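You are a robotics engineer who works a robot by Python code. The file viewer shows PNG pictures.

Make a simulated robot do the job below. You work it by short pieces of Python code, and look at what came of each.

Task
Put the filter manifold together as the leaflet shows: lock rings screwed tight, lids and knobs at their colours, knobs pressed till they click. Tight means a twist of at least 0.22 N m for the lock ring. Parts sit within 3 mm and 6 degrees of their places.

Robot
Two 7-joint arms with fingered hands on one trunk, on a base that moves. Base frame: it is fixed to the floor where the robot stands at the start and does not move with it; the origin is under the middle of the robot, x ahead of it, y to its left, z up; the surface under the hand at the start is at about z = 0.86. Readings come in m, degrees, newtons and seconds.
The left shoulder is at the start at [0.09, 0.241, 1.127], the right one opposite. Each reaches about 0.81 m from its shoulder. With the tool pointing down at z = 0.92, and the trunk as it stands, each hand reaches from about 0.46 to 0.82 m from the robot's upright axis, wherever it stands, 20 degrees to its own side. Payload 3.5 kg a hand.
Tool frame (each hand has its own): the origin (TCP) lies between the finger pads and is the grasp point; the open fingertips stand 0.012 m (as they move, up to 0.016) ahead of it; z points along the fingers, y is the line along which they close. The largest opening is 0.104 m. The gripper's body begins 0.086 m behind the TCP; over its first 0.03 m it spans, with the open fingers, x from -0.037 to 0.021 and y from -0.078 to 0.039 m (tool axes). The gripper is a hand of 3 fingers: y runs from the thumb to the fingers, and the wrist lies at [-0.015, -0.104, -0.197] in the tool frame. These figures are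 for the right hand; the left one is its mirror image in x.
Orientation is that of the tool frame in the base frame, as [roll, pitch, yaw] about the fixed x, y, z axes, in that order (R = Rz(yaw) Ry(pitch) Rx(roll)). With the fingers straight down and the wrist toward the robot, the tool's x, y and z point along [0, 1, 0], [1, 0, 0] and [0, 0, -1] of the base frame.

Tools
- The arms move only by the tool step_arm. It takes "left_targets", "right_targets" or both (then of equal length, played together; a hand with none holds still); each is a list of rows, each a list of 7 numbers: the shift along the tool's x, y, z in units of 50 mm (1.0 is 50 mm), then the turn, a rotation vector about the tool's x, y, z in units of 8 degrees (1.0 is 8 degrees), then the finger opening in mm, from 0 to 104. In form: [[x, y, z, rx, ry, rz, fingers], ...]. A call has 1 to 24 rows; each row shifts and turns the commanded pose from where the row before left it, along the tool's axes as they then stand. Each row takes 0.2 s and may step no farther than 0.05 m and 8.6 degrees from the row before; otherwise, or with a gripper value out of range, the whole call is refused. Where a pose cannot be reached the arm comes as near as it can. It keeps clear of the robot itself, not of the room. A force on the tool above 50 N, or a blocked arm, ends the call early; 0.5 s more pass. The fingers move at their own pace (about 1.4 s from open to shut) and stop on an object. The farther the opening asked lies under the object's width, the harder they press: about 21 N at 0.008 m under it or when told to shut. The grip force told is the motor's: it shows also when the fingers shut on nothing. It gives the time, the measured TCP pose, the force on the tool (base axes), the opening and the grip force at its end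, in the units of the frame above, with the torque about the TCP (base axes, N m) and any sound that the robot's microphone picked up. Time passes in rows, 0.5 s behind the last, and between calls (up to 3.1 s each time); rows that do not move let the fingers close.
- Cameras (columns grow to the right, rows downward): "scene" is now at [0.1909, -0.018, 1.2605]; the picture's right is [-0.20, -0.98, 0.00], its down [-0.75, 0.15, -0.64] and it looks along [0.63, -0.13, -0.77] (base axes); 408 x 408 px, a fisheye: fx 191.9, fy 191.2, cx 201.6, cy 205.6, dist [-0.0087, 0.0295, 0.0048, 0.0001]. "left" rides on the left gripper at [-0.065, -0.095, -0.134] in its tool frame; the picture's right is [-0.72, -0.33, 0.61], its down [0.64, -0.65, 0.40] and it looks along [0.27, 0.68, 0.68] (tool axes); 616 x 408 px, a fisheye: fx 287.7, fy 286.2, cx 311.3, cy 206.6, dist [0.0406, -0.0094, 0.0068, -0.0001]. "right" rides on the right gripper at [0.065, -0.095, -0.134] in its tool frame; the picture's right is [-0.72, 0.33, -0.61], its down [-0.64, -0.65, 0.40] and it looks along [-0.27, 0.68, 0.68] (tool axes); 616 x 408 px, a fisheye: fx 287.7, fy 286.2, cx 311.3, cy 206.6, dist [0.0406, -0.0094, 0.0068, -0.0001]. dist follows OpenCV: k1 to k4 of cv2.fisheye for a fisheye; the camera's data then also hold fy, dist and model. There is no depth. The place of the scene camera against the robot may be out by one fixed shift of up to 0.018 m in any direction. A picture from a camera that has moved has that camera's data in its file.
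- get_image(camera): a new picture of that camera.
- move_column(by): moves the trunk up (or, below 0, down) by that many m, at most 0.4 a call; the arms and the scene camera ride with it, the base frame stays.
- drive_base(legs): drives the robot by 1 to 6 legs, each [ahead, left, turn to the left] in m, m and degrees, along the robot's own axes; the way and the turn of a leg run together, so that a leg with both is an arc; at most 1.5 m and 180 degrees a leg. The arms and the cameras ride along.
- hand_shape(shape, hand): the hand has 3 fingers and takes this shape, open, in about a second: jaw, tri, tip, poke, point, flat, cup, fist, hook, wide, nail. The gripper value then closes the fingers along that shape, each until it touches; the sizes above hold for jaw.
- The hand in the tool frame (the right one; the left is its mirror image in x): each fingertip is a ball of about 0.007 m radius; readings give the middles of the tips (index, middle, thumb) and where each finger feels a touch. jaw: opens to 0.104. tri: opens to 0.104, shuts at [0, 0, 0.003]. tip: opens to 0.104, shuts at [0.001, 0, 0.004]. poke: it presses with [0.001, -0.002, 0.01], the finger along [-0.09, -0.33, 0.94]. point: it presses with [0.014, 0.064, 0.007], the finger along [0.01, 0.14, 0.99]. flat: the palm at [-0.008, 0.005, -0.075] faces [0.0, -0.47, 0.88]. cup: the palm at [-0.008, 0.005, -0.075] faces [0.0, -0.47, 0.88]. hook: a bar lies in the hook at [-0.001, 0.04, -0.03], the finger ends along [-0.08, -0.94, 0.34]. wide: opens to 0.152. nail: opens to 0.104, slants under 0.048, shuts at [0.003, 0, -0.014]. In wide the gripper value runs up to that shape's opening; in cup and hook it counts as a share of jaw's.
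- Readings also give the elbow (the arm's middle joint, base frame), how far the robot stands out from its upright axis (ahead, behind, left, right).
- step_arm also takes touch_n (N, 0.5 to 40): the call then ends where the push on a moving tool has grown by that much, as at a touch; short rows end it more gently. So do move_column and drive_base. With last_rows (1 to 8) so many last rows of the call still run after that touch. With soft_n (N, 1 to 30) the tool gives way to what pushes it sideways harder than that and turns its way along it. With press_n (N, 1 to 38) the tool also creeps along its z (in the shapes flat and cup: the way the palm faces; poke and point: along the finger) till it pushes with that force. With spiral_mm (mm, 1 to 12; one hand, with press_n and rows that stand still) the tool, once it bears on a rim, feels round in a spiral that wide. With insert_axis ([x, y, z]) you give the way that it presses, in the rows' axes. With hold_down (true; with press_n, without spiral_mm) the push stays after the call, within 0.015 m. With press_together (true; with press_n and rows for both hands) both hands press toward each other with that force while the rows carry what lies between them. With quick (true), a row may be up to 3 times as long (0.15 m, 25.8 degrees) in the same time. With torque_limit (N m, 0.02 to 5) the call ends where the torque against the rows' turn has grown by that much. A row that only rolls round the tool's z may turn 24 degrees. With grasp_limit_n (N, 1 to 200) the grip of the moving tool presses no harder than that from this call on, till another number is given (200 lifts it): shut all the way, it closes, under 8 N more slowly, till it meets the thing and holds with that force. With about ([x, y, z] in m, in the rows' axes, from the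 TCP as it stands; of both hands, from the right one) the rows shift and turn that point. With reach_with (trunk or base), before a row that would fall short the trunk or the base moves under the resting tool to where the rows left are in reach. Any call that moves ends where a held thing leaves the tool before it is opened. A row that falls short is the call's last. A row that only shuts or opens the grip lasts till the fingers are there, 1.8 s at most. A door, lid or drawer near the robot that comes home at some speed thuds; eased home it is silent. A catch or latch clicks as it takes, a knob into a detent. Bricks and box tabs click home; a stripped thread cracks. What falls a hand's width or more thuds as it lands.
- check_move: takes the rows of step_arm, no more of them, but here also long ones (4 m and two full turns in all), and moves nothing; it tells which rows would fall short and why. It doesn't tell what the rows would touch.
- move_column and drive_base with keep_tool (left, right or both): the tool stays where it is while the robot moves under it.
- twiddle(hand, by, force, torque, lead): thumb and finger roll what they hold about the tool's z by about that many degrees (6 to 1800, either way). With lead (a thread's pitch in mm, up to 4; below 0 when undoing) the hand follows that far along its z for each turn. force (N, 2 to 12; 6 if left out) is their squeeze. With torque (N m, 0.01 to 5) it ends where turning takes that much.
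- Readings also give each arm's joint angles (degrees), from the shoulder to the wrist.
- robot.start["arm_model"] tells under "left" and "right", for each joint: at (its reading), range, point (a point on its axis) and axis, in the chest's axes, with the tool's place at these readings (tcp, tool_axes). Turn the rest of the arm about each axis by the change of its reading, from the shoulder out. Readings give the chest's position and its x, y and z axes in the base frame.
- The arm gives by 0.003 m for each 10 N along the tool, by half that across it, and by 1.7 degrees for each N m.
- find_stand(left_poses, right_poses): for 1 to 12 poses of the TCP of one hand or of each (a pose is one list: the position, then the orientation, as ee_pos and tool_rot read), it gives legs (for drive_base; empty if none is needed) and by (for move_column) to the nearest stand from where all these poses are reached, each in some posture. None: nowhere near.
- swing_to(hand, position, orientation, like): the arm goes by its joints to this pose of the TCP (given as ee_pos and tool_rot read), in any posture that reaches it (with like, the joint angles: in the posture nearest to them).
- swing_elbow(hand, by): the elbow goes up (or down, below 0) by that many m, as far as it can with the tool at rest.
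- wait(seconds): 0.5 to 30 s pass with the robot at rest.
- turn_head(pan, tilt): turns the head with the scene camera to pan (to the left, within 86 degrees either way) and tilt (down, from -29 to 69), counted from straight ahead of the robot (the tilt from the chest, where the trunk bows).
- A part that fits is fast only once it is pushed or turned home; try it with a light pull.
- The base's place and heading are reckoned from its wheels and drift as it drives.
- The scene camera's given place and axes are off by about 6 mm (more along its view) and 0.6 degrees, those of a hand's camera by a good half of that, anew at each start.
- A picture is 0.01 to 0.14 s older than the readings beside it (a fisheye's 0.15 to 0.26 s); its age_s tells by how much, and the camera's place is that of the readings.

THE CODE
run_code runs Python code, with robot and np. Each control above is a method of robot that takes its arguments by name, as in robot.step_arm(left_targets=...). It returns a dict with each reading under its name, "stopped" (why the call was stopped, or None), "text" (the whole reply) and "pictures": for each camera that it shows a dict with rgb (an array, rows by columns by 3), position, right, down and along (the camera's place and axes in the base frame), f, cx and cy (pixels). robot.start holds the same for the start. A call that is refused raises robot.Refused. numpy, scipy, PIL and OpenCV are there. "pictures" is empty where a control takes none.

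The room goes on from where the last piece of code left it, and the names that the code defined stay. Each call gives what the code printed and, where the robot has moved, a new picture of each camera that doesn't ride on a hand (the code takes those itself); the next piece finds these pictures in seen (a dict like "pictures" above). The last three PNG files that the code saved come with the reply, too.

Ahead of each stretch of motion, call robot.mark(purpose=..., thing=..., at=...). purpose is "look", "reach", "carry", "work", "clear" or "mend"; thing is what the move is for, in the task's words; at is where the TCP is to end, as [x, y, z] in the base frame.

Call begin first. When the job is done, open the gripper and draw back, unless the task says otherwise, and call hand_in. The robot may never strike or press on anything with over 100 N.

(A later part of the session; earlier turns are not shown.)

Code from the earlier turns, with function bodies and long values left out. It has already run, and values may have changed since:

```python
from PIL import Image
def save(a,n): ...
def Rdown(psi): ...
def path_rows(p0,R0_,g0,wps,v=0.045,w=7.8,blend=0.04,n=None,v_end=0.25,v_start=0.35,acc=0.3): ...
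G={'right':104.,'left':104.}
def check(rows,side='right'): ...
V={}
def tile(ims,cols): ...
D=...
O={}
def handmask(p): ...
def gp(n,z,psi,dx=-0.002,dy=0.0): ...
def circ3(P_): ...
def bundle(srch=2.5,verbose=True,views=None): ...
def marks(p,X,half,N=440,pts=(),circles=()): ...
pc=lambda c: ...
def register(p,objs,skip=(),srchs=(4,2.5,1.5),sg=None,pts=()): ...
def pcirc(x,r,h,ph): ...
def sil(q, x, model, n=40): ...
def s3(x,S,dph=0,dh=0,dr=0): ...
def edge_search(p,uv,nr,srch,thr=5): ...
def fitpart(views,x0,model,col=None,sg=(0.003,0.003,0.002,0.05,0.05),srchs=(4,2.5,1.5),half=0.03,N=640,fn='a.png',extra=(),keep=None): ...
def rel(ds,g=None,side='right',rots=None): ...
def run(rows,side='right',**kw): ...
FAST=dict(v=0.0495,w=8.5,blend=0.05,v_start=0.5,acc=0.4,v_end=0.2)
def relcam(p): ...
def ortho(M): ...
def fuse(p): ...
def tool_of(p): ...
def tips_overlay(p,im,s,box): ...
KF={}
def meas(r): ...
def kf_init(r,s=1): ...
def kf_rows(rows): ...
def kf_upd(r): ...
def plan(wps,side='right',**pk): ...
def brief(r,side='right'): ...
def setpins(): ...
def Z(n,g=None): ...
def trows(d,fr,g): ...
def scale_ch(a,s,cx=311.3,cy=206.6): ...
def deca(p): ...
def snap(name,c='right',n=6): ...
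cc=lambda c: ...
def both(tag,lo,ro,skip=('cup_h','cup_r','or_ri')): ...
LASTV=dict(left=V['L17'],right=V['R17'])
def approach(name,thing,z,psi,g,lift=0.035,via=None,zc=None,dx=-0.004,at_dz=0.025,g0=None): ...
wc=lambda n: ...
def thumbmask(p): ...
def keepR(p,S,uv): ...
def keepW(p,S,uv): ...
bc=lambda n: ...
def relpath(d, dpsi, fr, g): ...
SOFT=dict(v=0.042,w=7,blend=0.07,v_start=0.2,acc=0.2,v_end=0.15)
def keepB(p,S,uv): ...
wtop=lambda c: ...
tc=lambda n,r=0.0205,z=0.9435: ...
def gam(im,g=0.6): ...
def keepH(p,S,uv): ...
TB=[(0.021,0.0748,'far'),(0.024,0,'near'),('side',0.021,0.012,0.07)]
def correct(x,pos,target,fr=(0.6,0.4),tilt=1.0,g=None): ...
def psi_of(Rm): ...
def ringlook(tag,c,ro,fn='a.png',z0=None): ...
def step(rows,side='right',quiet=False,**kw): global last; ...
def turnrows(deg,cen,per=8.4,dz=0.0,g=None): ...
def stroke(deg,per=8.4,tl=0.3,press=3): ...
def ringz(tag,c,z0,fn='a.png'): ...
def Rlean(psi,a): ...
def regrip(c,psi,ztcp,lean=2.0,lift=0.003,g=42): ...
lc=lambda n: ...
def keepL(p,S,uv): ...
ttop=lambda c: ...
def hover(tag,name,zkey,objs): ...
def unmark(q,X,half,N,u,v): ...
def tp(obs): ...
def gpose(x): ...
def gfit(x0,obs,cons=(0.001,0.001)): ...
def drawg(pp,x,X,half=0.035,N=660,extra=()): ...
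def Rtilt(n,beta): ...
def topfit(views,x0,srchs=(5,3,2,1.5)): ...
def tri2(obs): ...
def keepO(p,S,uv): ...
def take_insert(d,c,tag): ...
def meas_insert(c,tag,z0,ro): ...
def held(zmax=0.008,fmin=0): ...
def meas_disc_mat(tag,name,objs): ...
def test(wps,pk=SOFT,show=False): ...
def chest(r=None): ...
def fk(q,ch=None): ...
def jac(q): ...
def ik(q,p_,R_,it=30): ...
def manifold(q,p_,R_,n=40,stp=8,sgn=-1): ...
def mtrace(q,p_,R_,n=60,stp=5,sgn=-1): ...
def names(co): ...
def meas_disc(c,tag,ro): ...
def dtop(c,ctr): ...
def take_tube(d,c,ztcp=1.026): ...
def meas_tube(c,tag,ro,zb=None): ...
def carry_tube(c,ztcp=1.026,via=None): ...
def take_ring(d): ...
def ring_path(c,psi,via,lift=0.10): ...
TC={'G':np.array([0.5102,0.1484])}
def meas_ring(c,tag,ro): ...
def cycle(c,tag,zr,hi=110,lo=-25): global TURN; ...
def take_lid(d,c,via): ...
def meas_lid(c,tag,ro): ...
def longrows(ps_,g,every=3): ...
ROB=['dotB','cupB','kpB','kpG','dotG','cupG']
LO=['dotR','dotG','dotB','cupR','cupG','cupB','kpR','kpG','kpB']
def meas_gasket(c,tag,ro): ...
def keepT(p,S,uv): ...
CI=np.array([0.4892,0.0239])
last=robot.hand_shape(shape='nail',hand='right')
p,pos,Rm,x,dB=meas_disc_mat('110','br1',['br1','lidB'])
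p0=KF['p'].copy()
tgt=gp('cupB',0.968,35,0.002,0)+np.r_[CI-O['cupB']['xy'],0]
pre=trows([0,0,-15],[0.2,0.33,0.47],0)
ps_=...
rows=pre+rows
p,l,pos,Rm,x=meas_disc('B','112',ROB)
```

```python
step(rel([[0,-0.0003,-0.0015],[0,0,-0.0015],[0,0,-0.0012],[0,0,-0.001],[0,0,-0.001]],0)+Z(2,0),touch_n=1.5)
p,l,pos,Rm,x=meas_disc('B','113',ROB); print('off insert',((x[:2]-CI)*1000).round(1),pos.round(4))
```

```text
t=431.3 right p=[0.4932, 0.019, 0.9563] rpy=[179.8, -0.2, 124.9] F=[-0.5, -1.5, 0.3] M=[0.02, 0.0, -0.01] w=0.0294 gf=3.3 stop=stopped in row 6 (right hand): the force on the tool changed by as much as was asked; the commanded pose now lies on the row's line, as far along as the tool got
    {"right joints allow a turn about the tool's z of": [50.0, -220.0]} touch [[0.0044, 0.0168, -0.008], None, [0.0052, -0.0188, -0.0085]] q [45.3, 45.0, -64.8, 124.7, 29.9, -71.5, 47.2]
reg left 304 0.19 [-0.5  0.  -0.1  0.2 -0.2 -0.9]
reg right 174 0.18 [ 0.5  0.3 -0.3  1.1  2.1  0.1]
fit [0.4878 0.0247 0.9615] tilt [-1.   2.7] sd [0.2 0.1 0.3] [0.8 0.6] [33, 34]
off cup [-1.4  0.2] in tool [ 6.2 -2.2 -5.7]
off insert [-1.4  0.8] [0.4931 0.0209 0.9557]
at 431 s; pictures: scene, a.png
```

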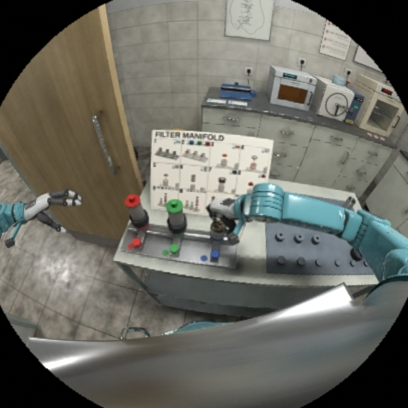

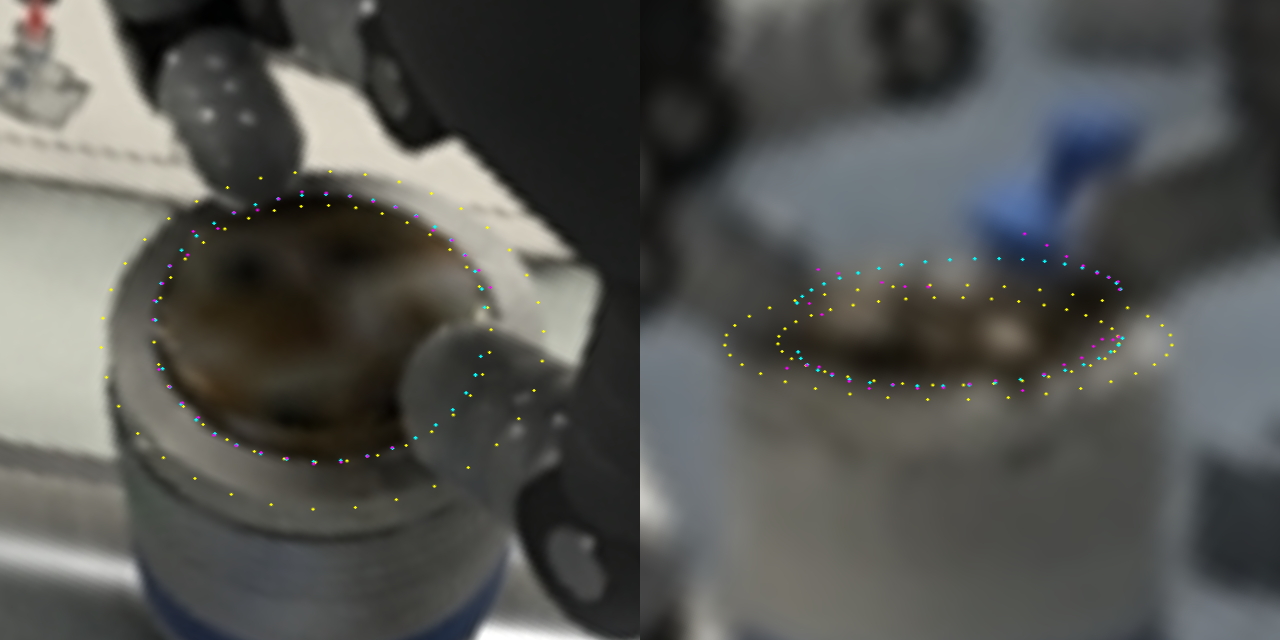

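```python
robot.mark(purpose='clear',thing='brass disc',at=KF['p'].tolist())
step([[0,0,0,0,0,0,42]]+Z(2,42))
p,l=both('114',LO,ROB); pos,Rm=tool_of(p)
Xc=np.r_[CI,0.962]; Xg=np.r_[0.5105,0.1484,0.962]
save(tile([gam(marks(p,Xc,0.035,560,circles=dtop('B',CI))),gam(marks(l,Xc,0.035,560,circles=dtop('B',CI))),gam(marks(V['R79'],Xg,0.035,560,circles=dtop('G',Xg[:2]))),gam(marks(V['L79'],Xg,0.035,560,circles=dtop('G',Xg[:2])))],2),'a.png')
for psi_ in (-25,-10,-40):
    t=gp('tube1',0.968,psi_,-0.002)
    wps=[(KF['p']+[0,0,0.04],KF['R'],42),(np.array([0.52,-0.24,1.0]),10,44),(t+[-0.01,0.04,0.03],psi_,46),(t,psi_,46)]
    rows,ps_=plan(wps,**dict(FAST,v_start=0.35))
    r2,ps2=path_rows(t-[0,0,0.052],Rdown(psi_),26,[(t+[0,0,0.04],psi_,26),(np.array([0.52,-0.24,1.03]),10,26),(gp('cupB',1.04,35)+[0,-0.03,0],35,26),(gp('cupB',1.026,35),35,26)],**SOFT)
    print(psi_,len(rows),check(rows+trows([0,0,52],[0.5,0.5],54))[:200],'|',check(longrows(ps_+[(t-[0,0,0.052],Rdown(psi_))]*2+ps2,26,2))[:200])
```

```text
t=432.6 right p=[0.4932, 0.0191, 0.9563] rpy=[179.7, -0.2, 124.9] F=[0.09, -0.15, 0.2] M=[-0.03, -0.01, 0.03] w=0.0418 gf=0.1 stop=None
    {"right joints allow a turn about the tool's z of": [50.0, -220.0]} touch None q [45.4, 45.0, -64.8, 124.7, 29.9, -71.5, 47.2]
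    off cmd [0.3 0.1 0.3] [ 0.04 -0.09 -0.  ]
reg left 306 0.19 [-0.5 -0.1 -0.1  0.  -0.  -0.9]
reg right 173 0.18 [ 0.5  0.2 -0.4  0.9  2.2  0.3]
-25 16 every row is in reach | every row is in reach
-10 16 every row is in reach | every row is in reach
-40 16 every row is in reach | every row is in reach
at 433 s; pictures: scene, a.png
```

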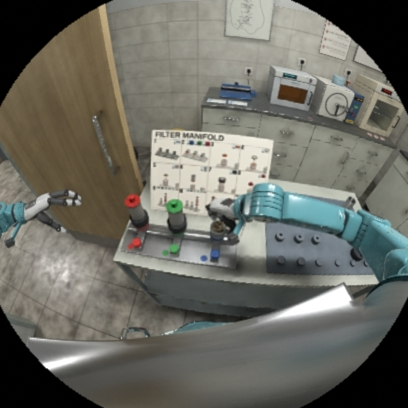

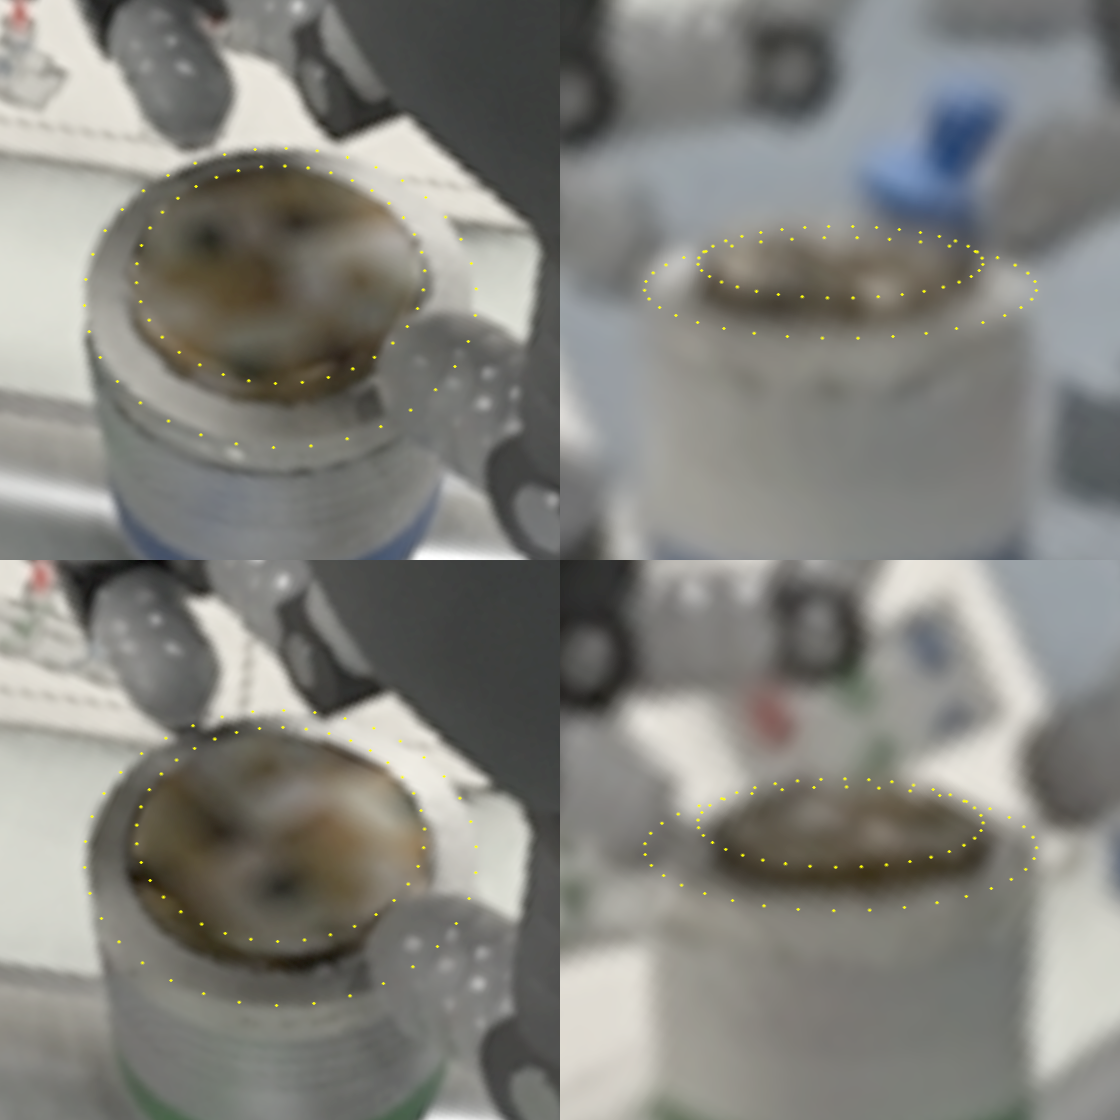

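```python
psi_=-22
t=gp('tube1',0.968,psi_,-0.002)
wps=[(KF['p']+[0,0,0.04],KF['R'],42),(np.array([0.52,-0.24,1.0]),10,44),(t+[-0.01,0.04,0.03],psi_,46),(t,psi_,46)]
rows,ps_=plan(wps,**dict(FAST,v_start=0.35))
robot.mark(purpose='reach',thing='steel tube',at=(t-[0,0,0.052]).tolist())
run(rows)
last=robot.hand_shape(shape='jaw',hand='right'); G['right']=104; brief(last)
p,pos,Rm,d=hover('115','tube1','mat',['tube1','ring3','lidB'])
x=fitpart([p],np.r_[O['tube1']['xy'],D['mat'],0,0],TB,None,sg=(0.003,0.003,0.0007,0.003,0.003),half=0.06,keep=keepB,N=600)
d=Rm.T@(x[:3]-pos)*1000; print('tube bottom in tool',d.round(1))
l=snap('L115','left'); l['pv']=LASTV['left']['pv'].copy(); register(l,LO,skip=('cup_h','cup_r')); LASTV['left']=l
save(tile([np.array(Image.open('a.png')),gam(marks(l,Xc,0.035,600,circles=dtop('B',CI)))],2),'a.png')
```

```text
t=436.3 right p=[0.6068, -0.5831, 0.9682] rpy=[-179.9, 0.0, 68.2] F=[0.1, 0.3, 1.1] M=[-0.01, -0.01, -0.04] w=0.0454 gf=0.2 stop=None
    {"right joints allow a turn about the tool's z of": [80.0, 0.0]} touch None q [42.9, 76.6, -49.9, 48.1, 89.5, -38.8, -0.9]
    off cmd [-2.2 -0.3  0. ] [0.08 0.11 0.16]
t=437.2 right p=[0.6064, -0.5834, 0.9679] rpy=[-180.0, 0.2, 68.1] F=[0.7, -0.3, 0.9] M=[0.01, -0.02, 0.0] w=0.0973 gf=0.0 stop=None
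    {} touch None q [42.8, 76.7, -50.0, 48.2, 89.3, -38.6, -0.6]
reg right 42 0.21 [ 1.3  0.4  0.8  0.1 -1.3  0.2]
tube1 in tool [ -2.    1.3 101.1]
fit [ 0.6091 -0.5849  0.8669] tilt [-0.1 -0. ] sd [0.2 0.3 0.4] [0.2 0.2] [82]
tube bottom in tool [ -1.8   1.1 100.7]
reg left 299 0.19 [-0.5 -0.1 -0.1  0.   0.  -0.8]
at 438 s; pictures: scene, b.png, a.png
```

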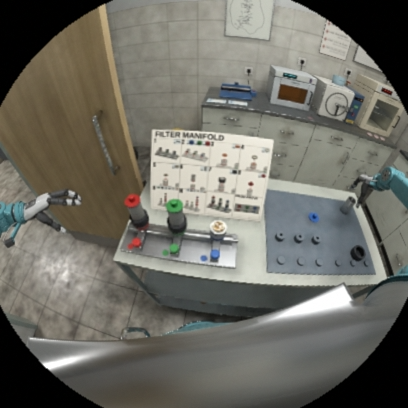

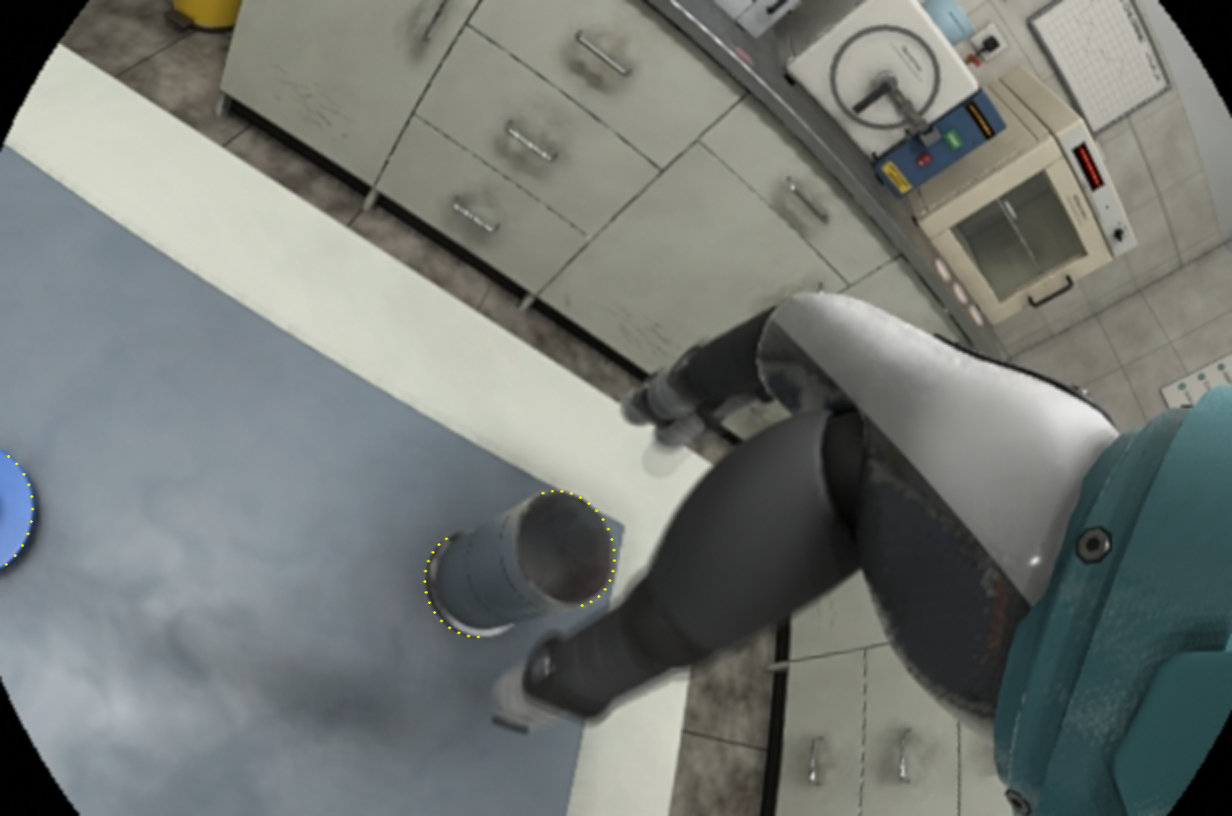

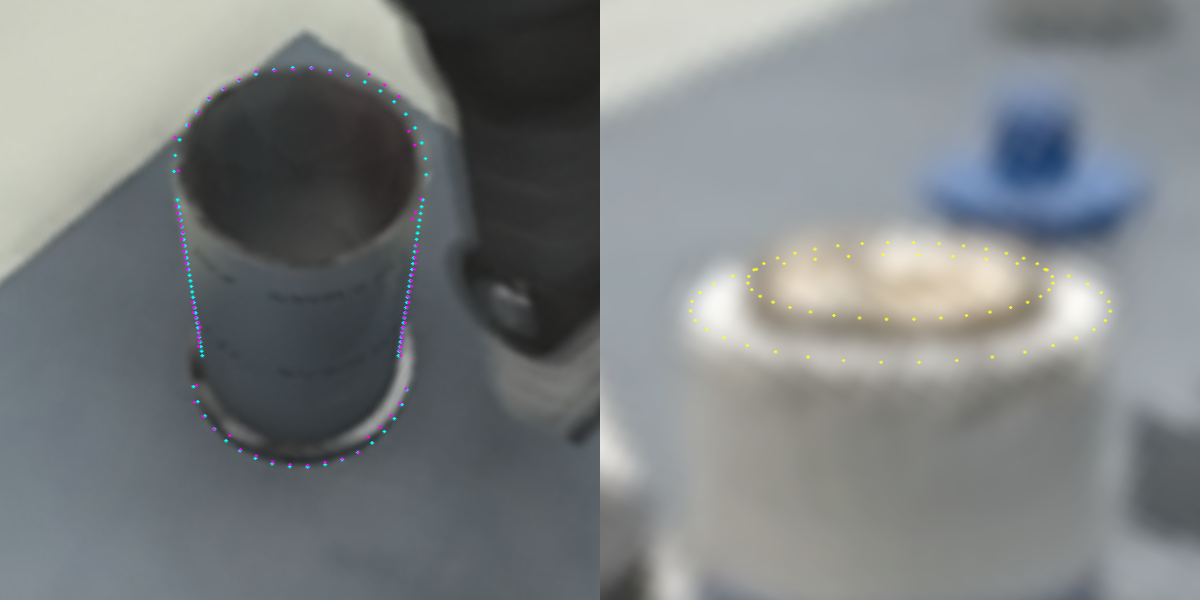

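```python
dd=np.array([d[0]+2,d[1],d[2]-49])
robot.mark(purpose='reach',thing='steel tube',at=(pos+Rm@dd/1000).tolist())
rows=trows(dd,[0.2,0.3,0.3,0.15,0.05],58); rows[0][6]=80; rows[1][6]=66
run(rows+[[0,0,0,0,0,0,26]],grasp_limit_n=15)
assert held(fmin=11)
p0=KF['p']; tgt=gp('cupB',1.026,35,-0.004,0)
wps=[(p0+[0,0,0.08],KF['R'],26),(np.array([0.52,-0.24,1.03]),10,26),(tgt+[0,-0.03,0.016],35,26),(tgt,35,26)]
rows,ps_=plan(wps,**dict(SOFT,v=0.048,v_start=0.3,acc=0.25)); print(len(rows))
for p_,R_ in ps_: print(p_.round(3),end='')
print()
robot.mark(purpose='carry',thing='steel tube to the blue station',at=(tgt-[0,0,0.015]).tolist())
run(rows+Z(3,26)); O['tube1']['gone']=True
p,l,pos,Rm,x=meas_tube('B','116',ROB)
```

```text
t=440.2 right p=[0.6102, -0.5821, 0.9164] rpy=[-180.0, 0.2, 68.1] F=[0.2, 0.4, -0.3] M=[-0.02, -0.01, 0.02] w=0.0361 gf=10.7 stop=None
    {"right joints allow a turn about the tool's z of": [0.0, 0.0]} touch [[0.0036, 0.0182, 0.004], [-0.0099, 0.0195, 0.0036], [-0.0013, -0.0214, 0.0029]] q [41.2, 69.1, -48.5, 38.2, 91.8, -34.8, -8.3]
    off cmd [0.8 1.  0.3] [-0.15  0.08  0.12]
Traceback (most recent call last):
  File "code167", line 5, in <module>
    assert held(fmin=11)
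           ~~~~^^^^^^^^^
AssertionError
at 440 s; pictures: scene
```

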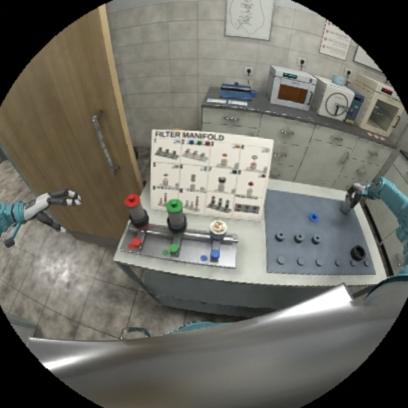

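```python
p0=KF['p']; tgt=gp('cupB',1.026,35,-0.004,0)
wps=[(p0+[0,0,0.08],KF['R'],26),(np.array([0.52,-0.24,1.03]),10,26),(tgt+[0,-0.03,0.016],35,26),(tgt,35,26)]
rows,ps_=plan(wps,**dict(SOFT,v=0.048,v_start=0.2,acc=0.25)); print(len(rows))
for p_,R_ in ps_: print(p_.round(3),end='')
print()
robot.mark(purpose='carry',thing='steel tube to the blue station',at=(tgt-[0,0,0.015]).tolist())
run(rows+Z(3,26)); O['tube1']['gone']=True
p,l,pos,Rm,x=meas_tube('B','116',ROB)
```

```text
19
[ 0.61  -0.583  0.925][ 0.61  -0.583  0.946][ 0.608 -0.576  0.976][ 0.6   -0.545  0.997][ 0.589 -0.502  1.004][ 0.577 -0.459  1.009][ 0.566 -0.415  1.013][ 0.554 -0.372  1.017][ 0.543 -0.328  1.021][ 0.532 -0.284  1.026][ 0.522 -0.24   1.029][ 0.514 -0.196  1.032][ 0.508 -0.151  1.034][ 0.501 -0.106  1.037][ 0.495 -0.061  1.039][ 0.49  -0.024  1.039][0.487 0.005 1.036][0.487 0.022 1.029][0.487 0.028 1.026]
t=444.7 right p=[0.4882, 0.0289, 1.0253] rpy=[179.8, 0.1, 124.7] F=[0.21, 0.24, -1.17] M=[0.04, 0.0, 0.0] w=0.0334 gf=15.4 stop=None
    {"right joints allow a turn about the tool's z of": [40.0, -220.0]} touch [[0.004, 0.0173, 0.0046], [-0.0099, 0.0188, 0.0039], [0.0013, -0.0211, 0.0036]] q [52.2, 43.0, -59.7, 130.6, 38.5, -83.3, 48.2]
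    off cmd [ 1.1  0.6 -1.1] [ 0.03 -0.12 -0.31]
reg left 305 0.19 [-0.4  0.1 -0.1  0.1 -0.1 -1. ]
reg right 185 0.23 [ 0.1 -0.4  0.5  0.   1.   0.6]
fit [0.4886 0.025  0.9727] tilt [1.9 1.4] sd [0.2 0.2 0.3] [0.2 0.5] [48, 87]
off cup [-0.7  0.5] in tool [-2.9 -1.4 52.3]
at 445 s; pictures: scene, a.png
```

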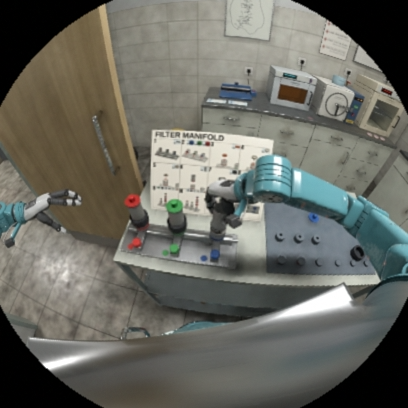

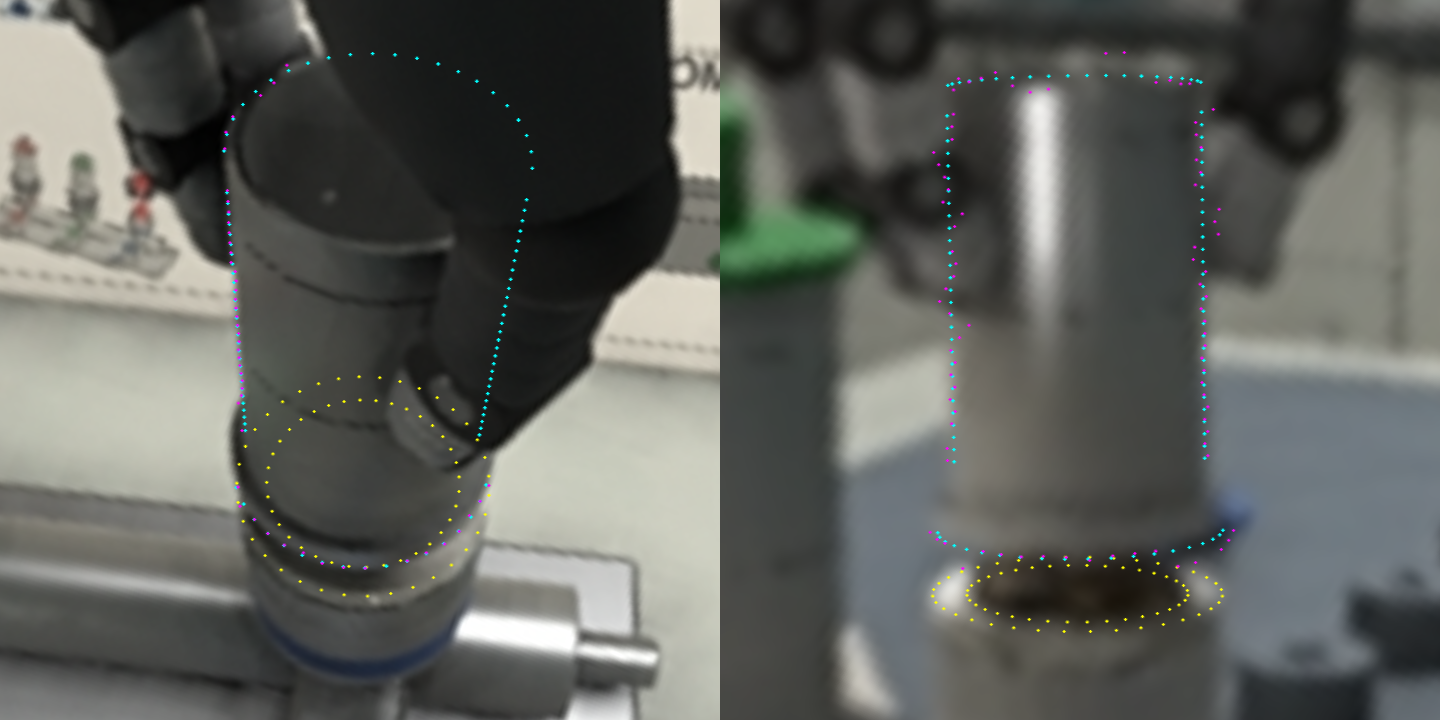

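```python
CT=np.array([0.4893,0.0241])
robot.mark(purpose='carry',thing='steel tube onto the blue station',at=(pos+np.r_[CT,0.9615]-x[:3]).tolist())
step(correct(x,pos,np.r_[CT,0.9678])+Z(2,26))
p,l,pos,Rm,x=meas_tube('B','117',ROB); print('off target',((x[:2]-CT)*1000).round(1))
```

```text
t=445.6 right p=[0.4879, 0.0289, 1.0223] rpy=[179.9, 2.1, 125.0] F=[-0.05, 0.04, -1.84] M=[0.0, -0.01, 0.03] w=0.0333 gf=14.9 stop=None
    {"right joints allow a turn about the tool's z of": [40.0, -220.0]} touch [[0.0047, 0.0166, 0.0038], [-0.01, 0.0192, 0.0044], [-0.0015, -0.0219, 0.0029]] q [52.4, 41.7, -61.2, 130.6, 36.0, -85.0, 48.1]
    off cmd [0.5 0.4 0.9] [0.26 0.14 0.03]
reg left 308 0.19 [-0.5  0.1 -0.1  0.1 -0.  -1. ]
reg right 187 0.2 [-0.3  0.3 -0.1  0.8  1.5  0.1]
fit [0.4897 0.0244 0.969 ] tilt [ 0.4 -0.1] sd [0.2 0.2 0.2] [0.2 0.4] [48, 91]
off cup [ 0.5 -0.1] in tool [-3.5 -1.5 51.8]
off target [0.4 0.3]
at 446 s; pictures: scene, a.png
```

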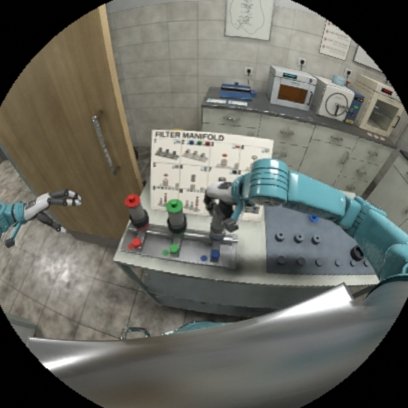

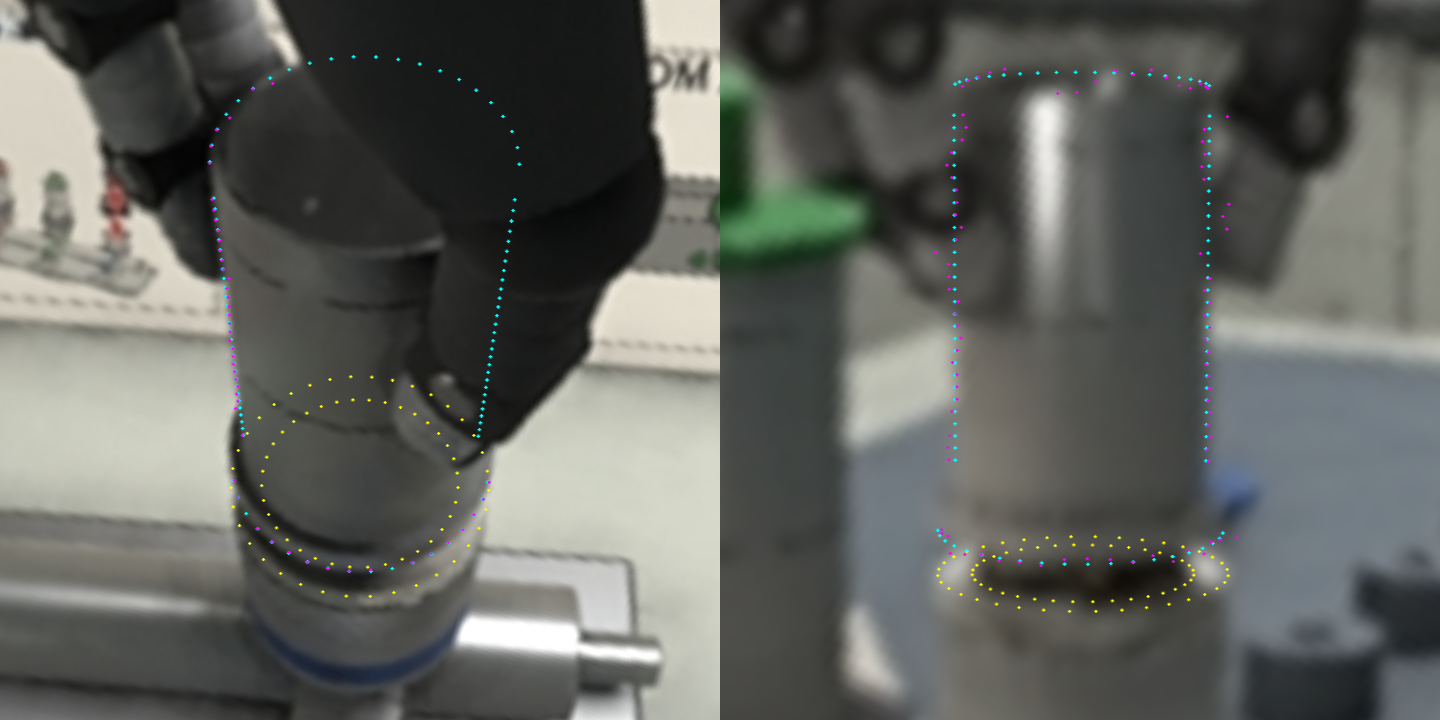

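```python
step(rel([[-0.0003,-0.0002,-0.002],[0,0,-0.0025],[0,0,-0.002],[0,0,-0.0015],[0,0,-0.0012]],26)+Z(2,26),touch_n=3.5)
p,l,pos,Rm,x=meas_tube('B','118',ROB); print('off target',((x[:2]-CT)*1000).round(1))
```

```text
t=447.2 right p=[0.4861, 0.0294, 1.0125] rpy=[180.0, 2.1, 125.1] F=[-0.47, 0.39, 1.24] M=[0.02, -0.01, 0.04] w=0.034 gf=14.9 stop=None
    {"right joints allow a turn about the tool's z of": [40.0, -220.0]} touch [[0.0029, 0.018, 0.0035], [-0.01, 0.0197, 0.0038], [-0.0012, -0.0215, 0.0037]] q [51.3, 42.0, -61.8, 130.3, 34.8, -83.8, 48.0]
    off cmd [-0.8  0.6  0.8] [0.22 0.2  0.14]
reg left 307 0.2 [-0.5 -0.  -0.1 -0.1 -0.  -1.1]
reg right 185 0.21 [ 0.3 -0.6 -0.3 -0.2  0.8 -1.2]
fit [0.4886 0.0231 0.9651] tilt [-0.6  0.6] sd [0.4 0.2 0.3] [0.3 0.6] [46, 83]
off cup [-0.6 -1.4] in tool [-4.5 -2.2 47.6]
off target [-0.7 -1. ]
at 447 s; pictures: scene, a.png
```

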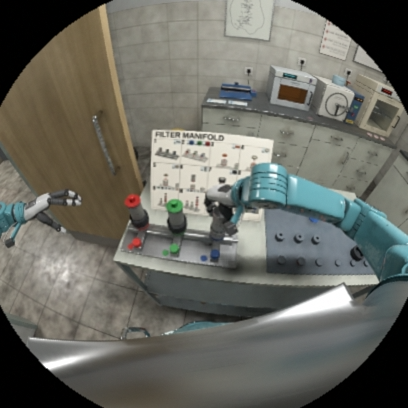

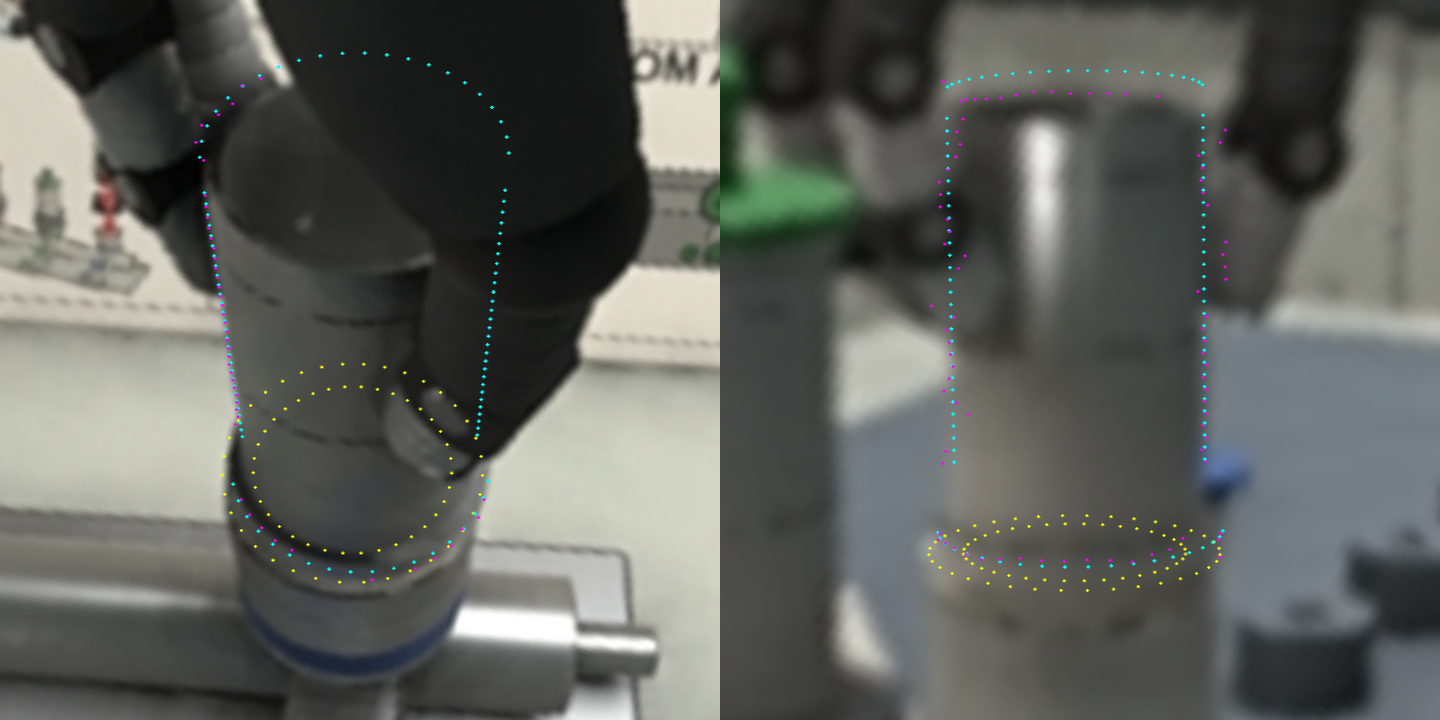

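```python
x=fitpart([p,l],np.r_[pos+Rm@[-0.0035,-0.0015,0.0518],0,0],TB,None,sg=(0.002,0.002,0.001,0.03,0.03),half=0.06,extra=wtop('B'),keep=keepR,srchs=(2.5,1.5),N=720)
print('off cup',((x[:2]-O['cupB']['xy'])*1000).round(1),'in tool',(Rm.T@(x[:3]-pos)*1000).round(1))
```

```text
fit [0.4891 0.023  0.961 ] tilt [-0.7  0. ] sd [0.3 0.2 0.2] [0.2 0.4] [43, 83]
off cup [-0.1 -1.5] in tool [-4.7 -1.8 51.7]
at 447 s; pictures: a.png
```

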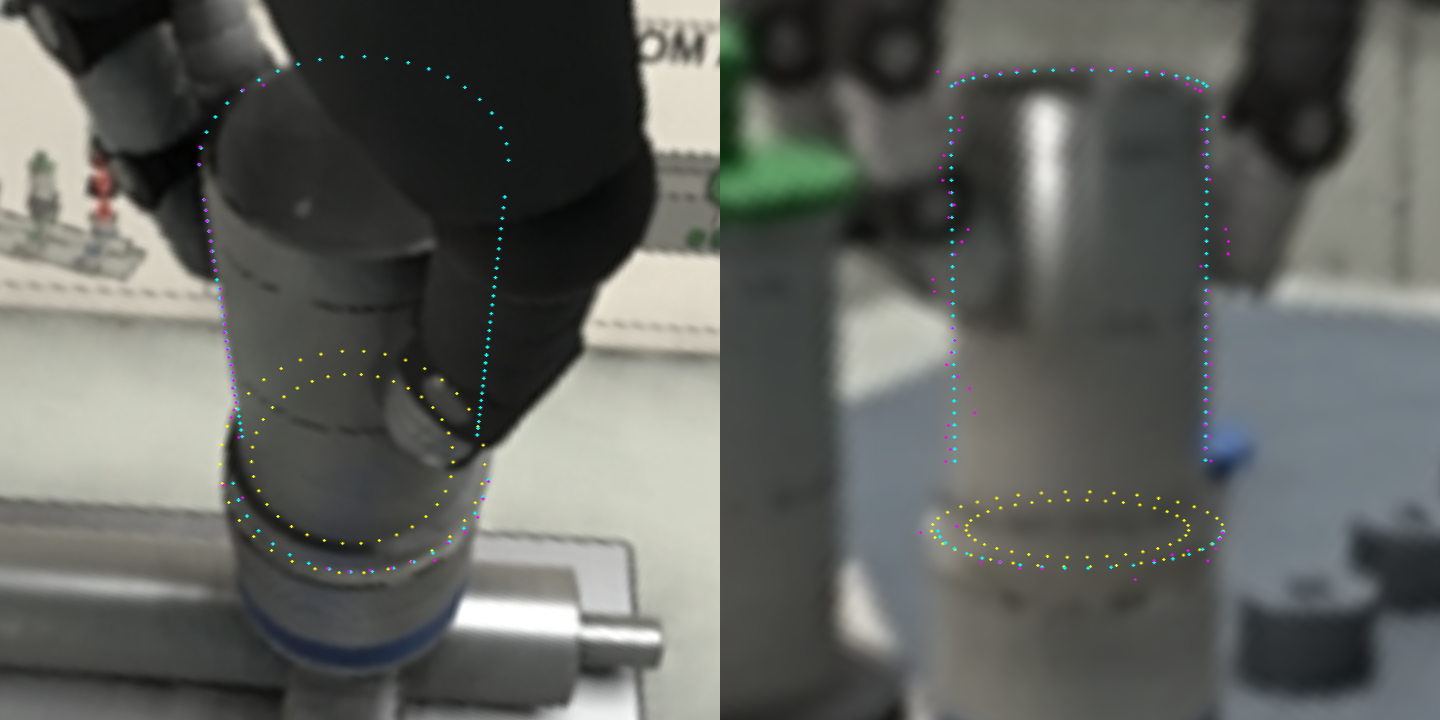

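```python
step(rel([[0,0.0007,0.0003]],26)+Z(1,26)+[[0,0,0,0,0,0,62]]+Z(1,62))
robot.mark(purpose='clear',thing='steel tube',at=(KF['p']+[0,0,0.075]).tolist())
p,l=both('119',LO,ROB); pos,Rm=tool_of(p)
x=fitpart([p,l],np.r_[O['cupB']['xy'],0.9612,0,0],TB,None,sg=(0.002,0.002,0.001,0.02,0.02),half=0.06,extra=wtop('B'),keep=keepR,srchs=(3,2,1.5),N=720)
print('off cup',((x[:2]-O['cupB']['xy'])*1000).round(1))
for psi_ in (-10,5,20):
    t=gp('ring3',0.925,psi_,-0.0015)
    wps=[(KF['p']+[0,0,0.075],KF['R'],62),(np.array([0.50,-0.24,1.04]),(35+psi_)/2,70),(t+[0.015,0.035,0.05],psi_,76),(t,psi_,76)]
    rows,ps_=plan(wps,**dict(FAST,v_start=0.35,blend=0.04))
    r2,ps2=path_rows(t-[0,0,0.032],Rdown(psi_),42,[(t+[0,0,0.08],psi_,42),(np.array([0.51,-0.24,1.06]),55,42),(gp('cupB',1.088,115)+[0,-0.03,0],115,42),(gp('cupB',1.074,115),115,42)],**dict(SOFT,v=0.049,w=8.3))
    print(psi_,len(rows),len(r2),check(rows+trows([0,0,32],[1],54))[:200],'|',check(longrows(ps_+[(t-[0,0,0.032],Rdown(psi_))]*2+ps2,26,2))[:200])
```

```text
t=449.2 right p=[0.4863, 0.029, 1.0115] rpy=[180.0, 2.2, 125.0] F=[0.1, -0.23, 0.76] M=[-0.01, -0.01, 0.01] w=0.0608 gf=0.0 stop=None
    {"right joints allow a turn about the tool's z of": [40.0, -220.0]} touch None q [51.3, 41.7, -61.9, 130.1, 34.5, -83.8, 48.0]
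    off cmd [-0.3  0.4 -0.3] [0.19 0.09 0.09]
reg left 307 0.19 [-0.5 -0.  -0.1 -0.  -0.  -0.8]
reg right 182 0.2 [-0.   0.5 -0.3  1.2  1.2  0.4]
fit [0.4893 0.0239 0.961 ] tilt [ 0.1 -0.2] sd [0.2 0.2 0.2] [0.3 0.3] [43, 87]
off cup [ 0.1 -0.6]
-10 16 23 every row is in reach | every row is in reach
5 16 22 every row is in reach | every row is in reach
20 16 21 every row is in reach | every row is in reach
at 449 s; pictures: scene, a.png
```

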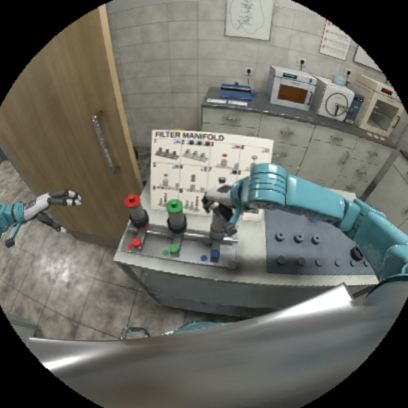

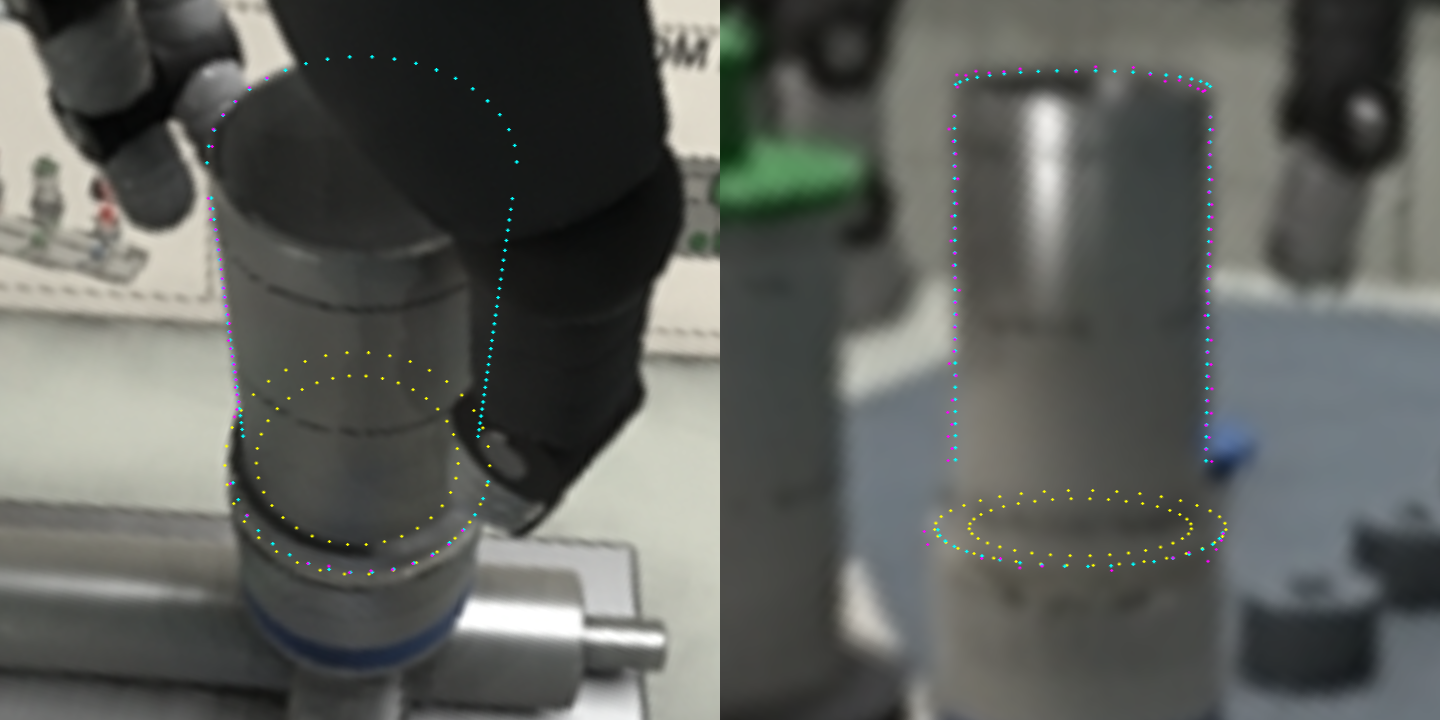

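```python
TC['B']=np.array([0.4893,0.0239]); psi_=3
t=gp('ring3',0.925,psi_,-0.0015)
wps=[(KF['p']+[0,0,0.075],KF['R'],62),(np.array([0.50,-0.24,1.04]),(35+psi_)/2,70),(t+[0.015,0.035,0.05],psi_,76),(t,psi_,76)]
rows,ps_=plan(wps,**dict(FAST,v_start=0.35,blend=0.04))
for p_,R_ in ps_: print(p_.round(3),end='')
print()
robot.mark(purpose='reach',thing='lock ring',at=(t-[0,0,0.0325]).tolist())
run(rows+Z(3,76))
p,pos,Rm,d=hover('120','ring3','ring_z',['ring3','lidB'])
l=snap('L120','left'); l['pv']=LASTV['left']['pv'].copy(); register(l,LO,skip=('cup_h','cup_r')); LASTV['left']=l
x=fitpart([l],np.r_[TC['B'],0.9612,0,0],TB,None,sg=(0.001,0.0005,0.002,0.005,0.05),half=0.06,extra=wtop('B'),srchs=(2,1.5),N=600)
```

```text
[0.487 0.029 1.029][0.487 0.027 1.064][ 0.489 -0.014  1.079][ 0.491 -0.062  1.071][ 0.494 -0.109  1.063][ 0.496 -0.156  1.055][ 0.498 -0.204  1.046][ 0.494 -0.251  1.037][ 0.478 -0.295  1.026][ 0.461 -0.339  1.015][ 0.444 -0.382  1.004][ 0.427 -0.426  0.992][ 0.41  -0.469  0.981][ 0.395 -0.507  0.955][ 0.387 -0.523  0.933][ 0.385 -0.529  0.925]
t=453.1 right p=[0.3843, -0.5299, 0.925] rpy=[180.0, 0.0, 93.1] F=[0.26, -0.04, -0.22] M=[-0.04, -0.01, 0.01] w=0.0746 gf=0.0 stop=None
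    {"right joints allow a turn about the tool's z of": [10.0, -300.0]} touch None q [12.4, 109.0, -83.0, 90.4, 59.9, 25.0, 42.0]
    off cmd [-0.5 -1.  -0.7] [-0.03 -0.05  0.12]
reg right 76 0.14 [ 1.   0.3 -0.5 -0.2 -0.3  0. ]
ring3 in tool [-1.  -0.7 30.3]
reg left 303 0.2 [-0.5 -0.  -0.1 -0.  -0.2 -0.9]
fit [0.4897 0.024  0.9608] tilt [ 0.  -0.8] sd [0.4 0.5 0.4] [0.3 0.6] [84]
at 453 s; pictures: scene, b.png, a.png
```

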